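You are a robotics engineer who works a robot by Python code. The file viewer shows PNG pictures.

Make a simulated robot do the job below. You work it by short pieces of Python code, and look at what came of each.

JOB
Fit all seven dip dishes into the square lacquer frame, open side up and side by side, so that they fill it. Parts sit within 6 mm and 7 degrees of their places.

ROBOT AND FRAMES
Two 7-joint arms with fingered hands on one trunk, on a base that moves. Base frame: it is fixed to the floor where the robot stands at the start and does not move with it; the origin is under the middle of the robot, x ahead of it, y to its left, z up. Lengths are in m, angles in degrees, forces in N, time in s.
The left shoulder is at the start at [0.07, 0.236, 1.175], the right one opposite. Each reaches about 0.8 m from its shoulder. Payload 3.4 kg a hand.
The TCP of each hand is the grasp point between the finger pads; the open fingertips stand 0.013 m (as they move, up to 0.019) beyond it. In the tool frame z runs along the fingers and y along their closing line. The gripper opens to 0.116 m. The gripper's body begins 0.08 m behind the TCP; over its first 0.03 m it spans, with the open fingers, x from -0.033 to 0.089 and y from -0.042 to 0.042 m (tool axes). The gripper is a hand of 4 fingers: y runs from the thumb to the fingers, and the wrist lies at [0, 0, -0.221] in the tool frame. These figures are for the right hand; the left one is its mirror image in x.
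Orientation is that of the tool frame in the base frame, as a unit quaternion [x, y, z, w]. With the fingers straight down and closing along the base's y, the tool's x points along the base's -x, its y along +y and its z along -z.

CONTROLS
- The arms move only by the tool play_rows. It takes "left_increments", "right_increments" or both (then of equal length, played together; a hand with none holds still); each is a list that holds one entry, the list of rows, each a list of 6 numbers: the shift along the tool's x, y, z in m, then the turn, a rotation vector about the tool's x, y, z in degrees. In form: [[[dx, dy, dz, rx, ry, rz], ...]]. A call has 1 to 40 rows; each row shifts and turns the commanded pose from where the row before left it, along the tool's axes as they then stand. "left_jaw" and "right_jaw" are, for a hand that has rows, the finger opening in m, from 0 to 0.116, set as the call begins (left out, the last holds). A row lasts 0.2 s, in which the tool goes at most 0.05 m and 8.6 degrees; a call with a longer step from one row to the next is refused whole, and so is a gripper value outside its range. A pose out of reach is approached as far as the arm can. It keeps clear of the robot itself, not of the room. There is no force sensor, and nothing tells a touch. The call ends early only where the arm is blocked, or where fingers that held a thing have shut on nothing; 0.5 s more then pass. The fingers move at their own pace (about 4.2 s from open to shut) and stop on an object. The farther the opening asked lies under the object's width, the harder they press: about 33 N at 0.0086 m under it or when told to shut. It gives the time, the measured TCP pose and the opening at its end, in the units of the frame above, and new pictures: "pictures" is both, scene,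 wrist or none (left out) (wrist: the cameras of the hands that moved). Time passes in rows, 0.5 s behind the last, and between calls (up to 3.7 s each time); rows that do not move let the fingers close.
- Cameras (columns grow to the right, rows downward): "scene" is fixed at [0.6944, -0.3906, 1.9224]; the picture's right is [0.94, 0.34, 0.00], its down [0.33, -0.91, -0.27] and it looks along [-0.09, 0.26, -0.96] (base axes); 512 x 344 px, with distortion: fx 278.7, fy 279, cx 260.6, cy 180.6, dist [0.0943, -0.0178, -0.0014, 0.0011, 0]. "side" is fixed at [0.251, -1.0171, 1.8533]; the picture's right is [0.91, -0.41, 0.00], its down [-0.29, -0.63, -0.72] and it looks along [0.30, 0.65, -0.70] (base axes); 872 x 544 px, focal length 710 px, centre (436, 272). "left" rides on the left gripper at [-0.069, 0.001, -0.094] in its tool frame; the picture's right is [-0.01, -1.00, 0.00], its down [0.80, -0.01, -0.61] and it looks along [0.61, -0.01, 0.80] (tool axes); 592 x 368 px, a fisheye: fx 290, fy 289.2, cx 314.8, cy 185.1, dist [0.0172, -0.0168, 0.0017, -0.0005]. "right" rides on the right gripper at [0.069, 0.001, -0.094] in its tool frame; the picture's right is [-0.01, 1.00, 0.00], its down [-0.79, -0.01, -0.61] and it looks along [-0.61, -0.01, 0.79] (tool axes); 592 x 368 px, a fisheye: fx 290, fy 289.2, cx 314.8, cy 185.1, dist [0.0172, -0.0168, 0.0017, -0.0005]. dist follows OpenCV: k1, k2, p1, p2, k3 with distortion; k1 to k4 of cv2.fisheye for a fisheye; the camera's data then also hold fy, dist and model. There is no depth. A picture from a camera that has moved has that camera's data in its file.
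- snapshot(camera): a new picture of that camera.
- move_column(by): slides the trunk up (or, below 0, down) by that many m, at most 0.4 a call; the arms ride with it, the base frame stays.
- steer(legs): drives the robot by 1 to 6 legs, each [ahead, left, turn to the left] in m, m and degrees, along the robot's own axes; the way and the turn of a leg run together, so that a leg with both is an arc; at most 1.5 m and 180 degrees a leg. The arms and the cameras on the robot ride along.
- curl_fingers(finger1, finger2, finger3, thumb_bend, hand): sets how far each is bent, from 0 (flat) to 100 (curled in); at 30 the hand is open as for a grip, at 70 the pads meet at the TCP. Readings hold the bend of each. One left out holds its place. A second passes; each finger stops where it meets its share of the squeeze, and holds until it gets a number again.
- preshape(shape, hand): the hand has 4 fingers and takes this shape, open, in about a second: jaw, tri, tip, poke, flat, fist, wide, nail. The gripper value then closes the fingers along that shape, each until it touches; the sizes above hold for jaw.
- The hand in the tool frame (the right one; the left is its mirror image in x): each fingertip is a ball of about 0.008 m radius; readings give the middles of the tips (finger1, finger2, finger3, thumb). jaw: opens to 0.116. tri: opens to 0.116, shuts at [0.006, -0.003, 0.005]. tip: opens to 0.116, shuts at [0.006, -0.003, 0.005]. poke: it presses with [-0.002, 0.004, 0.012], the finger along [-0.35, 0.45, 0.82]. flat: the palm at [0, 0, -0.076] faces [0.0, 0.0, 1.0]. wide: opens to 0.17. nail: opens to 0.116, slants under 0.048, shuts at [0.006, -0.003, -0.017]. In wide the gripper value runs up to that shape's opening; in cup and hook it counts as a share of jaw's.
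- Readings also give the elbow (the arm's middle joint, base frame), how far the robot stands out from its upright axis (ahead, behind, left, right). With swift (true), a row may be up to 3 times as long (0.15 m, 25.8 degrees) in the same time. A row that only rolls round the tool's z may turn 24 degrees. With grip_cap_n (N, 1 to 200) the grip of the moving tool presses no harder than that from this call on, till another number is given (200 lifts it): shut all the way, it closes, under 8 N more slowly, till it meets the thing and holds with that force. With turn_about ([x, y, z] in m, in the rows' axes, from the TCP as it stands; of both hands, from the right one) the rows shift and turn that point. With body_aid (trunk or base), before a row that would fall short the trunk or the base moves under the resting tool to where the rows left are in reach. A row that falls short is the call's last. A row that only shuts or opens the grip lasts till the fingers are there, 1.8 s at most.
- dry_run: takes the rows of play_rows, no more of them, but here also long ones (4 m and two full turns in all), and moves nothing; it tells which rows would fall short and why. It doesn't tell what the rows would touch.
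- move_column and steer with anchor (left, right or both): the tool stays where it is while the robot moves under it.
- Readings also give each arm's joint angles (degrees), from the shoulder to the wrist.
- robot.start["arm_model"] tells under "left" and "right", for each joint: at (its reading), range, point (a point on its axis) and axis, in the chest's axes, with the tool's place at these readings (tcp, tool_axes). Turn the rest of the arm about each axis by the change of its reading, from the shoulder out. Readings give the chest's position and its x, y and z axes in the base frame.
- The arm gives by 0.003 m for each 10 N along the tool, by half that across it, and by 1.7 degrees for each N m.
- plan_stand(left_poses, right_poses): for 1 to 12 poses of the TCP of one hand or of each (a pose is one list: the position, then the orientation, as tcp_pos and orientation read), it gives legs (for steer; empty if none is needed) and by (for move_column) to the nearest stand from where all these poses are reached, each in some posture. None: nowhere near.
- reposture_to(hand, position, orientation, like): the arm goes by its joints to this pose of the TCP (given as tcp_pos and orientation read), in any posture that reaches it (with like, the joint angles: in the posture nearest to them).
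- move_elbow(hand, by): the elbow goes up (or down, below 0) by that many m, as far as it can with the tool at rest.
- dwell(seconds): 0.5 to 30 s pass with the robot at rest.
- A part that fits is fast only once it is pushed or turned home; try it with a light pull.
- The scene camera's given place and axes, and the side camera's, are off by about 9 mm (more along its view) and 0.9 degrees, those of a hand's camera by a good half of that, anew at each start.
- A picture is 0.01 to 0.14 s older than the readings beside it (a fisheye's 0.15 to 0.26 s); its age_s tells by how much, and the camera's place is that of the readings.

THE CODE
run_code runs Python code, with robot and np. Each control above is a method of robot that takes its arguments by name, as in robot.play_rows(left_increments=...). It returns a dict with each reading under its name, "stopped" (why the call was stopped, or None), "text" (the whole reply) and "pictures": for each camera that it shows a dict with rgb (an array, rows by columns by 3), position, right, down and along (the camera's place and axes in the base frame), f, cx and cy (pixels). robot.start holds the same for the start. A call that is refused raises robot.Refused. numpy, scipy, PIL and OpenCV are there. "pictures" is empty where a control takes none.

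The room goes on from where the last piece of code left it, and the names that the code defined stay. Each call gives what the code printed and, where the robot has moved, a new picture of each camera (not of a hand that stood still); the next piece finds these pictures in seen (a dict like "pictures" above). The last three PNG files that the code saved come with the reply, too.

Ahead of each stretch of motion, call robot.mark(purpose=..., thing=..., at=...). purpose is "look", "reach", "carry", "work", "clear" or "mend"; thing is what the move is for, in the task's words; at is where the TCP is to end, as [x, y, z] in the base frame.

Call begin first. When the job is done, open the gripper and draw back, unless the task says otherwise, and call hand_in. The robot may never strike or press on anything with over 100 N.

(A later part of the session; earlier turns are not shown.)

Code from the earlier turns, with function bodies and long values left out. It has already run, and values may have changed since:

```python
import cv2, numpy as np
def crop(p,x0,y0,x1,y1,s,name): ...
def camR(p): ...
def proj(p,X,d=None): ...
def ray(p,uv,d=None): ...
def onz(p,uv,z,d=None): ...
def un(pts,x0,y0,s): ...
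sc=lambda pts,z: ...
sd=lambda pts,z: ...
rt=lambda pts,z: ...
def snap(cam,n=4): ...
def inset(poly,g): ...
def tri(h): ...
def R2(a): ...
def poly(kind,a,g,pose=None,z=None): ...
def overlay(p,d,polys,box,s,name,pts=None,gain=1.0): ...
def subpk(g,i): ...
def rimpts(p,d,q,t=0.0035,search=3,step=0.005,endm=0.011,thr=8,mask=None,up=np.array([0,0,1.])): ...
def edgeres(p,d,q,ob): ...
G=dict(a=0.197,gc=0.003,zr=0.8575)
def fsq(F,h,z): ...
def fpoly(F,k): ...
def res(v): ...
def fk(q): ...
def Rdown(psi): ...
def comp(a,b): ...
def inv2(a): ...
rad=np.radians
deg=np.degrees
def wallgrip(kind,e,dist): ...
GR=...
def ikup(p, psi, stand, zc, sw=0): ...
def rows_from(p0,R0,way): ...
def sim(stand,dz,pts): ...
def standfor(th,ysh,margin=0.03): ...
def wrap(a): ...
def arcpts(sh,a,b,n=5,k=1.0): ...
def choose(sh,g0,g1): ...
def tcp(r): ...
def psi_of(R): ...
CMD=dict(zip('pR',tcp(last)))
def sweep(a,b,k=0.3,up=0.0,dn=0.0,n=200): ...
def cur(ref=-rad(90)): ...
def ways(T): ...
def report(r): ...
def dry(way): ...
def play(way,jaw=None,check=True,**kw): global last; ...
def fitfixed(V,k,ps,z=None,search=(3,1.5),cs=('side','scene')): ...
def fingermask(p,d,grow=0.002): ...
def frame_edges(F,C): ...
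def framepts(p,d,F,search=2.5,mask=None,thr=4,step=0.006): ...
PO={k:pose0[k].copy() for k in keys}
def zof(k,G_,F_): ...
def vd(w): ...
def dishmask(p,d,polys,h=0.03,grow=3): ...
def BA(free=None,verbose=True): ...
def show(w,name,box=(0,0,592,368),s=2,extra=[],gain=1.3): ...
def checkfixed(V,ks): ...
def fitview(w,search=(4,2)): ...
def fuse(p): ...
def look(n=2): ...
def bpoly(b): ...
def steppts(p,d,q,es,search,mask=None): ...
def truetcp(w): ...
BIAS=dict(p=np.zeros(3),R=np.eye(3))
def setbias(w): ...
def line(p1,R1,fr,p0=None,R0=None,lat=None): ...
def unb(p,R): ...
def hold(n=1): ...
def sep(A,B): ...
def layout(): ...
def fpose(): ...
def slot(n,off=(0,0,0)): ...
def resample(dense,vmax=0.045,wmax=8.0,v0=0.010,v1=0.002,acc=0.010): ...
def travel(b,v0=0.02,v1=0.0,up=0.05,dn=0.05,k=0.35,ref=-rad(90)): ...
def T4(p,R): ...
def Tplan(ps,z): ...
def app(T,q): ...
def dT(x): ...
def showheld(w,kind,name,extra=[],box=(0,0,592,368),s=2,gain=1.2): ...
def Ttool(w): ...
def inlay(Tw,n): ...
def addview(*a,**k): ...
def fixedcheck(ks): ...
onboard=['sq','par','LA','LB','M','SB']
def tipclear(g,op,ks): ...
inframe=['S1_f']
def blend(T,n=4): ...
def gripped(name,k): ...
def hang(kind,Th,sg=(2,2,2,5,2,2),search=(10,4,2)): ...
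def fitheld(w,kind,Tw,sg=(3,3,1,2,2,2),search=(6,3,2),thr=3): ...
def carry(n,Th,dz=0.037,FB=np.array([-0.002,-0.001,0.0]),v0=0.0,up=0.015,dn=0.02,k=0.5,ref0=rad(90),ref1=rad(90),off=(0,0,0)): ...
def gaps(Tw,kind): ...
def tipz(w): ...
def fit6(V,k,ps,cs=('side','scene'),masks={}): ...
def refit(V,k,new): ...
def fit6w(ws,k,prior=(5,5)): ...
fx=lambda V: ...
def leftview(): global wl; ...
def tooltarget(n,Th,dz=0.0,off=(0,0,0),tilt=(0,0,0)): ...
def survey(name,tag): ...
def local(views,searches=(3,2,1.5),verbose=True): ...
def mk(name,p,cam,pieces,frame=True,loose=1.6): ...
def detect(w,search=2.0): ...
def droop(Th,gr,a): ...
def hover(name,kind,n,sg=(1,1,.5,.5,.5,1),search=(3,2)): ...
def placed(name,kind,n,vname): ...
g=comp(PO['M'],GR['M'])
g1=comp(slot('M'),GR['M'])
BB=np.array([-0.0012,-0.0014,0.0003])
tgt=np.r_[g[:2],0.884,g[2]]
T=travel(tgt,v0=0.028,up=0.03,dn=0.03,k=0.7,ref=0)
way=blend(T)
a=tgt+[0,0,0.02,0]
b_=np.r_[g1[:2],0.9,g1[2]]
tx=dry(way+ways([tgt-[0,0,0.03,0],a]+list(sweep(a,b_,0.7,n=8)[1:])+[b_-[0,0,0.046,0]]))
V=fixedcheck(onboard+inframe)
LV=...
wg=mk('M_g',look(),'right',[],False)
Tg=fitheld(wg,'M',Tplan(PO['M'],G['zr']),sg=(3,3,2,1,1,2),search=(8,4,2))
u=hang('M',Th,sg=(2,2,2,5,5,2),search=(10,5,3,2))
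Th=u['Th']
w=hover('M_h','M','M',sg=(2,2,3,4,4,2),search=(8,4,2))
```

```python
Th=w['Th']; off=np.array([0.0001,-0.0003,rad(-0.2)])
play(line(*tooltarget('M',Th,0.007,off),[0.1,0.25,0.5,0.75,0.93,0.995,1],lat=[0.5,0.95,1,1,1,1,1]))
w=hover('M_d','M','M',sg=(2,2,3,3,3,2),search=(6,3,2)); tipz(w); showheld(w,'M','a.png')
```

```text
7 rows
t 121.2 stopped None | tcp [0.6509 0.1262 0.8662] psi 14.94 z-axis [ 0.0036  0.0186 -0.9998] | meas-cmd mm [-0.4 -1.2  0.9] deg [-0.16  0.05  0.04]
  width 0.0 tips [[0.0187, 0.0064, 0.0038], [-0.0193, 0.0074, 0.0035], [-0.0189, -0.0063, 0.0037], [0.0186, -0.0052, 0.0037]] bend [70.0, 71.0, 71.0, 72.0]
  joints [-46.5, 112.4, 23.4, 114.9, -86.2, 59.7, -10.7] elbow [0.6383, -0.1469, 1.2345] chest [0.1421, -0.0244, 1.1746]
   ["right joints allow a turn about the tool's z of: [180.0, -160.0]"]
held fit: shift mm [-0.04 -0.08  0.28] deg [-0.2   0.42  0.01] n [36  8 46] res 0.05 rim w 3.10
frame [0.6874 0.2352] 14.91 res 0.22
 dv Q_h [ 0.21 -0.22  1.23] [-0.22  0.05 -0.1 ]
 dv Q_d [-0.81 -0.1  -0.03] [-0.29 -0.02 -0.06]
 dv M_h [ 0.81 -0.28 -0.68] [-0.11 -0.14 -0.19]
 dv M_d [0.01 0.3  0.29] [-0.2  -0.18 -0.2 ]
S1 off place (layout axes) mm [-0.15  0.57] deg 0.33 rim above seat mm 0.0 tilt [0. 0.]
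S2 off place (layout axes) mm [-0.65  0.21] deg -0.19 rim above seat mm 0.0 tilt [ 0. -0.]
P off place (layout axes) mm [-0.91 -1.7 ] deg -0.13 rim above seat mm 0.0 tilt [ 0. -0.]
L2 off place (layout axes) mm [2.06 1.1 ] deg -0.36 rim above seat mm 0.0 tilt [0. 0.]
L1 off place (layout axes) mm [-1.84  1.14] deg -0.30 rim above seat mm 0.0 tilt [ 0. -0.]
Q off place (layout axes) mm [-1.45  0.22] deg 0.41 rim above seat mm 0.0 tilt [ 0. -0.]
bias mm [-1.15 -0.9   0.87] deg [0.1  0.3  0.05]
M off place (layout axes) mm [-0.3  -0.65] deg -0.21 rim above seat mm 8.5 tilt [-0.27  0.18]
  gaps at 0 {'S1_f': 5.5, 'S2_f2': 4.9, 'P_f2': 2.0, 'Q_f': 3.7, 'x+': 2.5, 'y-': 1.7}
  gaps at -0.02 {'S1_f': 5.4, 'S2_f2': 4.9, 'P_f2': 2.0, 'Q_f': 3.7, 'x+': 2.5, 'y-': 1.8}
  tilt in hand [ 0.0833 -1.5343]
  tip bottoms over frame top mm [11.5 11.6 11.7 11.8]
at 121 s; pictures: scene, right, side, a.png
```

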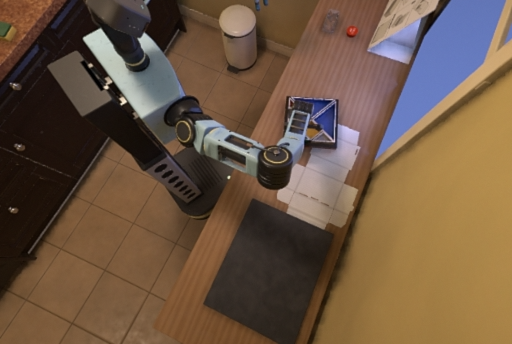

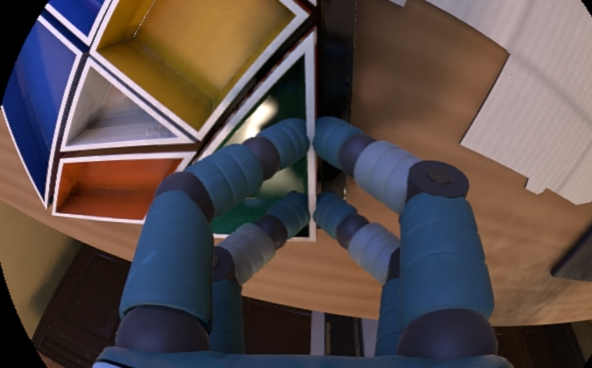

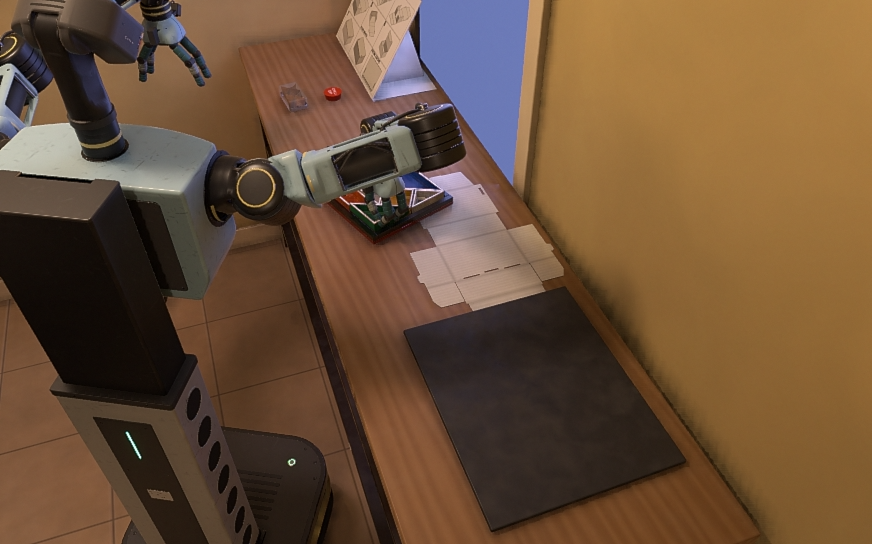

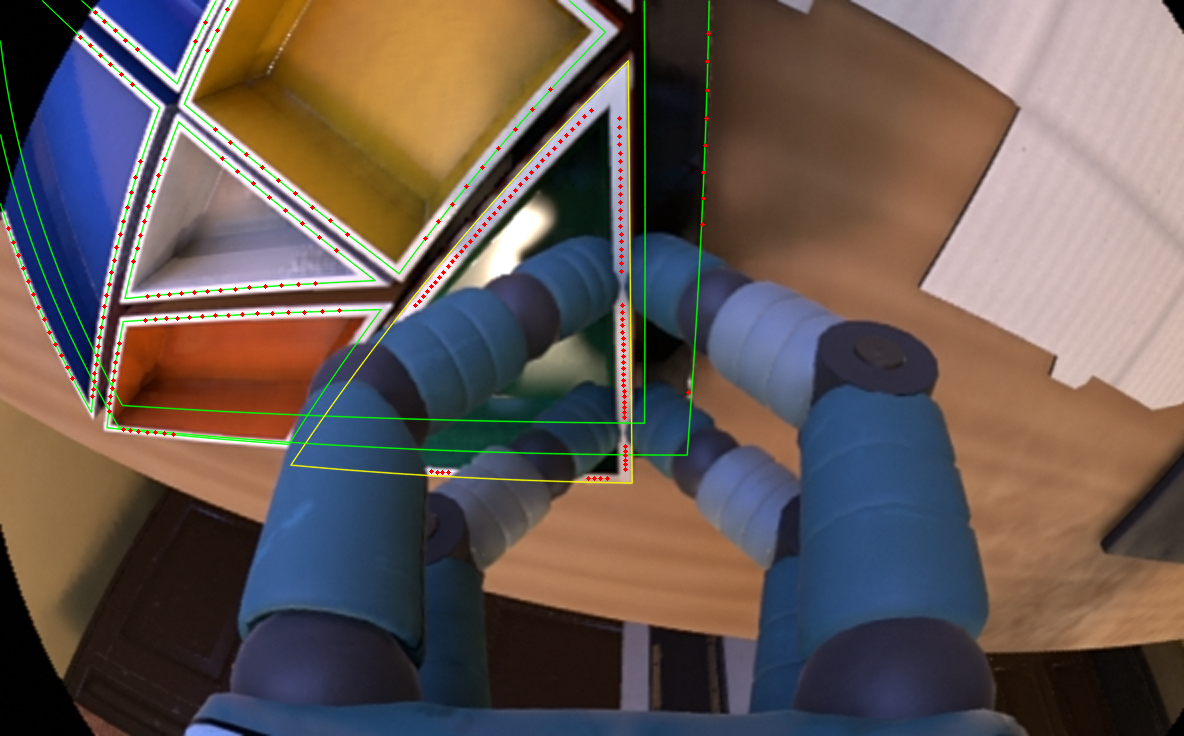

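```python
play(line(CMD['p']+[0,0,-0.0081],CMD['R'],[0.35,0.7,0.92,1]))
END=np.array([0.60,-0.06,1.0])
robot.mark(purpose='clear',thing='medium triangular dip dish',at=END.tolist())
play(hold(1),jaw=0.015,check=False)
w=placed('M_f','M','M','M_r'); showheld(w,'M','a.png')
```

```text
4 rows
t 122.4 stopped None | tcp [0.6513 0.1259 0.8577] psi 14.94 z-axis [ 0.0036  0.0186 -0.9998] | meas-cmd mm [-0.  -1.5  0.5] deg [-0.16  0.05  0.04]
  width 0.0 tips [[0.0187, 0.0064, 0.0038], [-0.0193, 0.0074, 0.0035], [-0.0189, -0.0063, 0.0037], [0.0186, -0.0052, 0.0037]] bend [70.0, 71.0, 71.0, 72.0]
  joints [-48.0, 113.1, 23.3, 114.2, -86.5, 58.2, -10.6] elbow [0.6377, -0.1427, 1.2313] chest [0.1421, -0.0246, 1.1746]
   ["right joints allow a turn about the tool's z of: [180.0, -160.0]"]
1 rows
t 123.4 stopped None | tcp [0.65   0.1256 0.8593] psi 14.93 z-axis [ 0.0014  0.0203 -0.9998] | meas-cmd mm [-1.3 -1.8  2.1] deg [-0.06  0.18  0.02]
  width 0.015 tips [[0.0187, 0.0167, 0.0047], [-0.0187, 0.0162, 0.004], [-0.0199, -0.0156, 0.0055], [0.0174, -0.0157, 0.0042]] bend [65.0, 65.0, 65.0, 65.0]
  joints [-47.9, 113.0, 23.2, 114.4, -86.6, 58.2, -10.5] elbow [0.6377, -0.1427, 1.2313] chest [0.142, -0.0245, 1.1746]
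   ["right joints allow a turn about the tool's z of: [180.0, -160.0]"]
held fit: shift mm [ 0.25 -0.05  0.58] deg [ 0.03  0.02 -0.05] n [32 14 53] res 0.05 rim w 3.13
held fit: shift mm [ 0.48 -0.07  0.39] deg [0.04 0.02 0.  ] n [32 14 53] res 0.05 rim w 3.12
held fit: shift mm [ 0.01  0.01 -0.04] deg [0.1  0.01 0.01] n [32 14 52] res 0.05 rim w 3.12
bias mm [-0.99 -0.68  1.34] deg [-0.18  0.56  0.06]
M off place (layout axes) mm [-0.39 -0.3 ] deg 0.01 rim above seat mm 0.3 tilt [0.04 0.13]
  gaps at 0 {'S1_f': 5.4, 'S2_f2': 4.6, 'P_f2': 1.8, 'Q_f': 3.4, 'x+': 2.9, 'y-': 2.2}
  gaps at -0.02 {'S1_f': 5.4, 'S2_f2': 4.7, 'P_f2': 1.8, 'Q_f': 3.4, 'x+': 2.8, 'y-': 2.2}
at 123 s; pictures: scene, right, side, a.png
```

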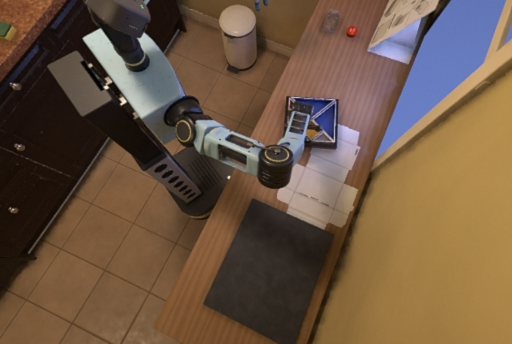

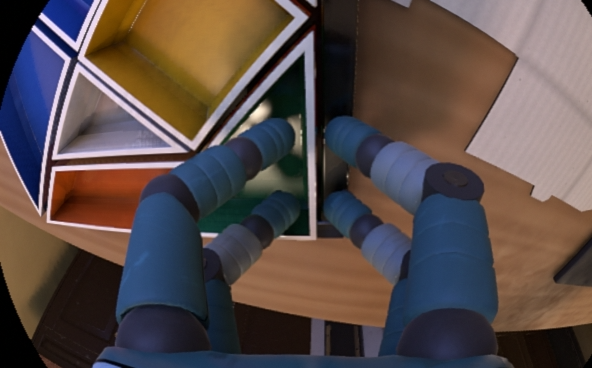

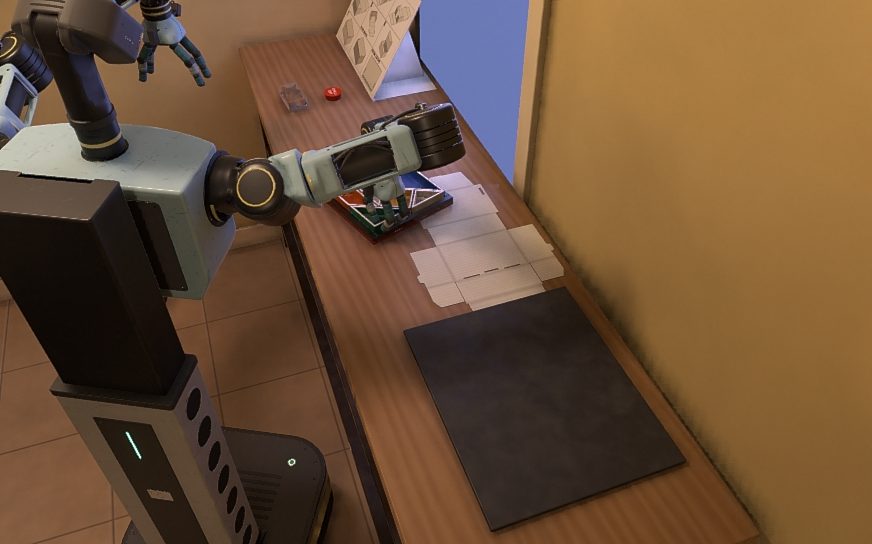

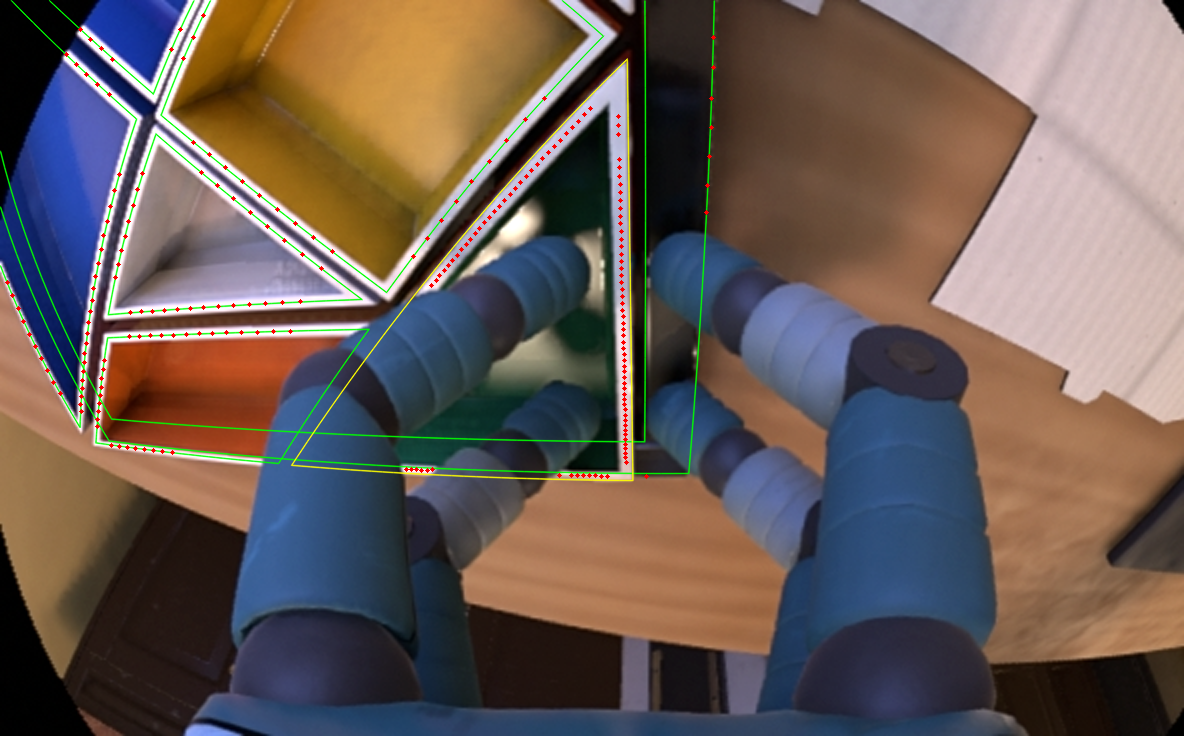

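```python
inframe.append('M_f'); END=np.array([0.68,0.06,1.04])
robot.mark(purpose='clear',thing='dip dishes in the frame',at=END.tolist())
T=travel(np.r_[END,rad(-60)],v0=0.035,up=0.07,dn=-0.04,k=0,ref=0); way=blend(T); print(np.c_[T[:,:3],deg(T[:,3])].round(3)[:3]); tx=dry(way); print(tx); assert 'every row' in tx
play(way[:2]); play(way[2:],jaw=0.116)
V={c:snap(c,2) for c in ('side','scene')}
wf=mk('final',look(),'right',inframe); fitview(wf,(3,1.5))
local([mk('side',V['side'],'side',inframe),mk('scene',V['scene'],'scene',inframe),wf],(1.2,1.0))
for k in inframe: fit6w([wf],k)
crop(wf['p'],130,20,500,320,3,'a.png')
```

```text
[[ 0.651  0.127  0.867 14.904]
 [ 0.651  0.127  0.887 14.904]
 [ 0.652  0.125  0.915 12.114]]
every row is in reach
2 rows
t 124.3 stopped None | tcp [0.6527 0.1251 0.8871] psi 14.93 z-axis [ 0.0014  0.0203 -0.9998] | meas-cmd mm [ 1.4 -2.3  0.2] deg [-0.06  0.18  0.02]
  width 0.0155 tips [[0.0187, 0.0167, 0.0047], [-0.0187, 0.0162, 0.004], [-0.0199, -0.0156, 0.0055], [0.0174, -0.0157, 0.0042]] bend [65.0, 65.0, 65.0, 64.0]
  joints [-42.1, 110.8, 22.9, 115.9, -84.9, 63.5, -11.7] elbow [0.6338, -0.1595, 1.2364] chest [0.1419, -0.0247, 1.1746]
   ["right joints allow a turn about the tool's z of: [200.0, -160.0]"]
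14 rows
t 127.4 stopped None | tcp [0.6799 0.0576 1.0409] psi -60.10 z-axis [ 0.002   0.0035 -1.    ] | meas-cmd mm [-0.1 -2.4  0.9] deg [ 0.2  -0.11 -0.1 ]
  width 0.1159 tips [[0.0184, 0.0662, 0.0047], [-0.0192, 0.0664, 0.0046], [-0.0201, -0.0667, 0.0049], [0.0181, -0.0656, 0.0044]] bend [30.0, 30.0, 30.0, 27.0]
  joints [-9.8, 86.1, 28.3, 117.1, -85.0, 107.9, 53.7] elbow [0.6165, -0.2286, 1.1695] chest [0.1419, -0.0249, 1.1749]
   ["right joints allow a turn about the tool's z of: [110.0, -220.0]"]
frame [0.6871 0.2348] 14.61 res 0.19
 dv final [-0.27 -0.45  0.9 ] [-0.02  0.15  0.11]
S1 off place (layout axes) mm [-0.48  1.18] deg 0.71 rim above seat mm 0.0 tilt [0. 0.]
S2 off place (layout axes) mm [-0.64  0.2 ] deg 0.07 rim above seat mm 0.0 tilt [ 0. -0.]
P off place (layout axes) mm [-0.53 -1.8 ] deg 0.24 rim above seat mm 0.0 tilt [ 0. -0.]
L2 off place (layout axes) mm [1.45 1.43] deg -0.06 rim above seat mm 0.0 tilt [0. 0.]
L1 off place (layout axes) mm [-2.04  0.93] deg 0.18 rim above seat mm 0.0 tilt [ 0. -0.]
Q off place (layout axes) mm [-1.35  0.62] deg 0.71 rim above seat mm 0.0 tilt [ 0. -0.]
M off place (layout axes) mm [ 0.15 -0.29] deg 0.57 rim above seat mm 0.0 tilt [0. 0.]
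S1_f [40] res 0.04
S1 off place (layout axes) mm [0.4  0.61] deg 0.45 rim above seat mm 1.3 tilt [-0.85  0.85]
S2_f2 [50] res 0.04
S2 off place (layout axes) mm [-2.76  0.19] deg 0.09 rim above seat mm -2.6 tilt [-0.52 -0.48]
P_f2 [76] res 0.04
P off place (layout axes) mm [-0.11 -1.78] deg 0.27 rim above seat mm 0.4 tilt [-0.59  0.19]
L2_f [49] res 0.05
L2 off place (layout axes) mm [0.97 1.6 ] deg -0.11 rim above seat mm -0.1 tilt [-0.35  0.02]
L1_f [110] res 0.04
L1 off place (layout axes) mm [-0.59  0.91] deg 0.04 rim above seat mm 1.7 tilt [-0.42  0.2 ]
Q_f [52] res 0.03
Q off place (layout axes) mm [-2.12  0.71] deg 0.69 rim above seat mm -1.2 tilt [-0.16 -0.16]
M_f [82] res 0.06
M off place (layout axes) mm [ 0.7  -0.26] deg 0.31 rim above seat mm 0.8 tilt [-0.7   0.57]
at 127 s; pictures: scene, right, side, a.png
```

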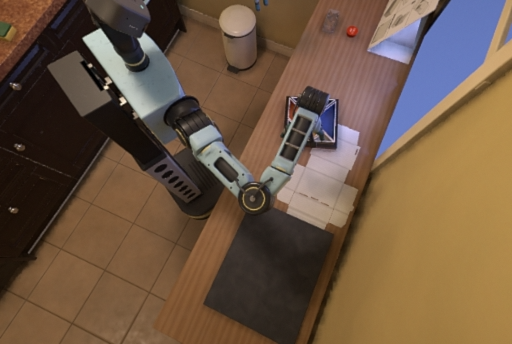

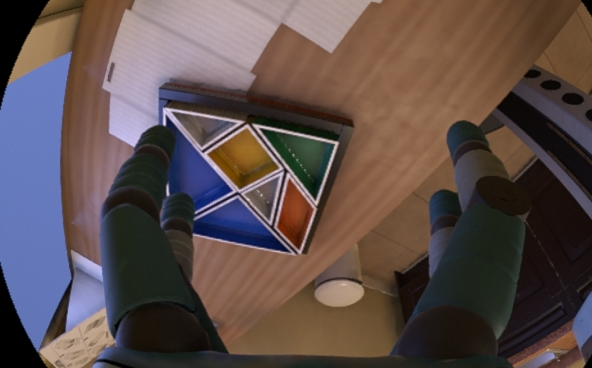

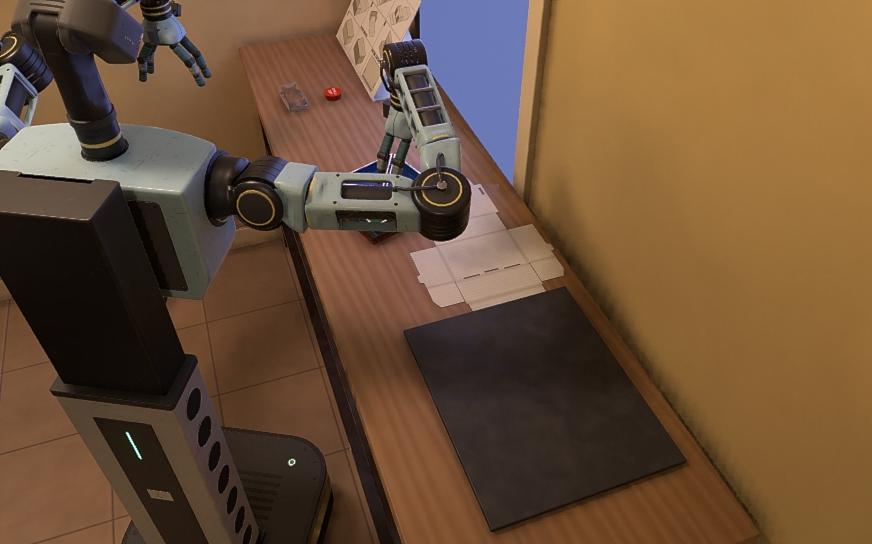

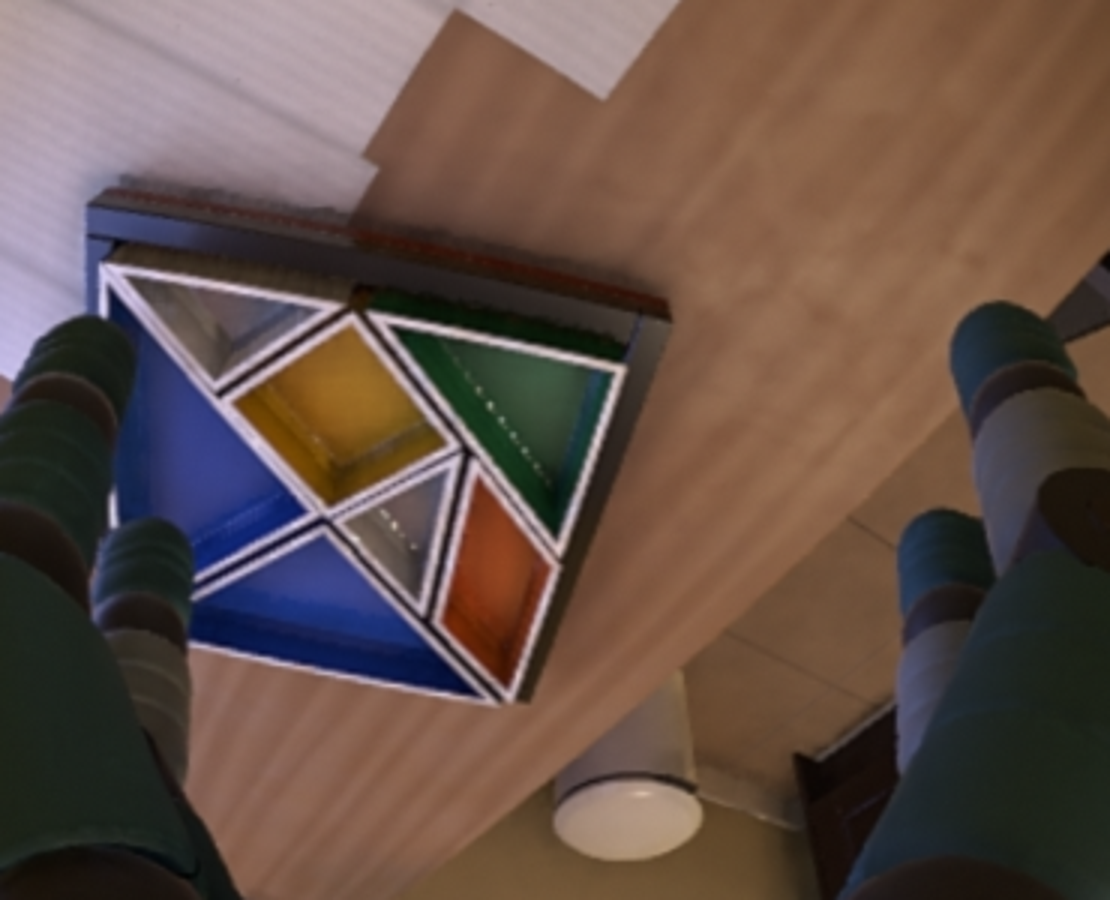

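Request:
hand_in()

```text
Handed in.
```

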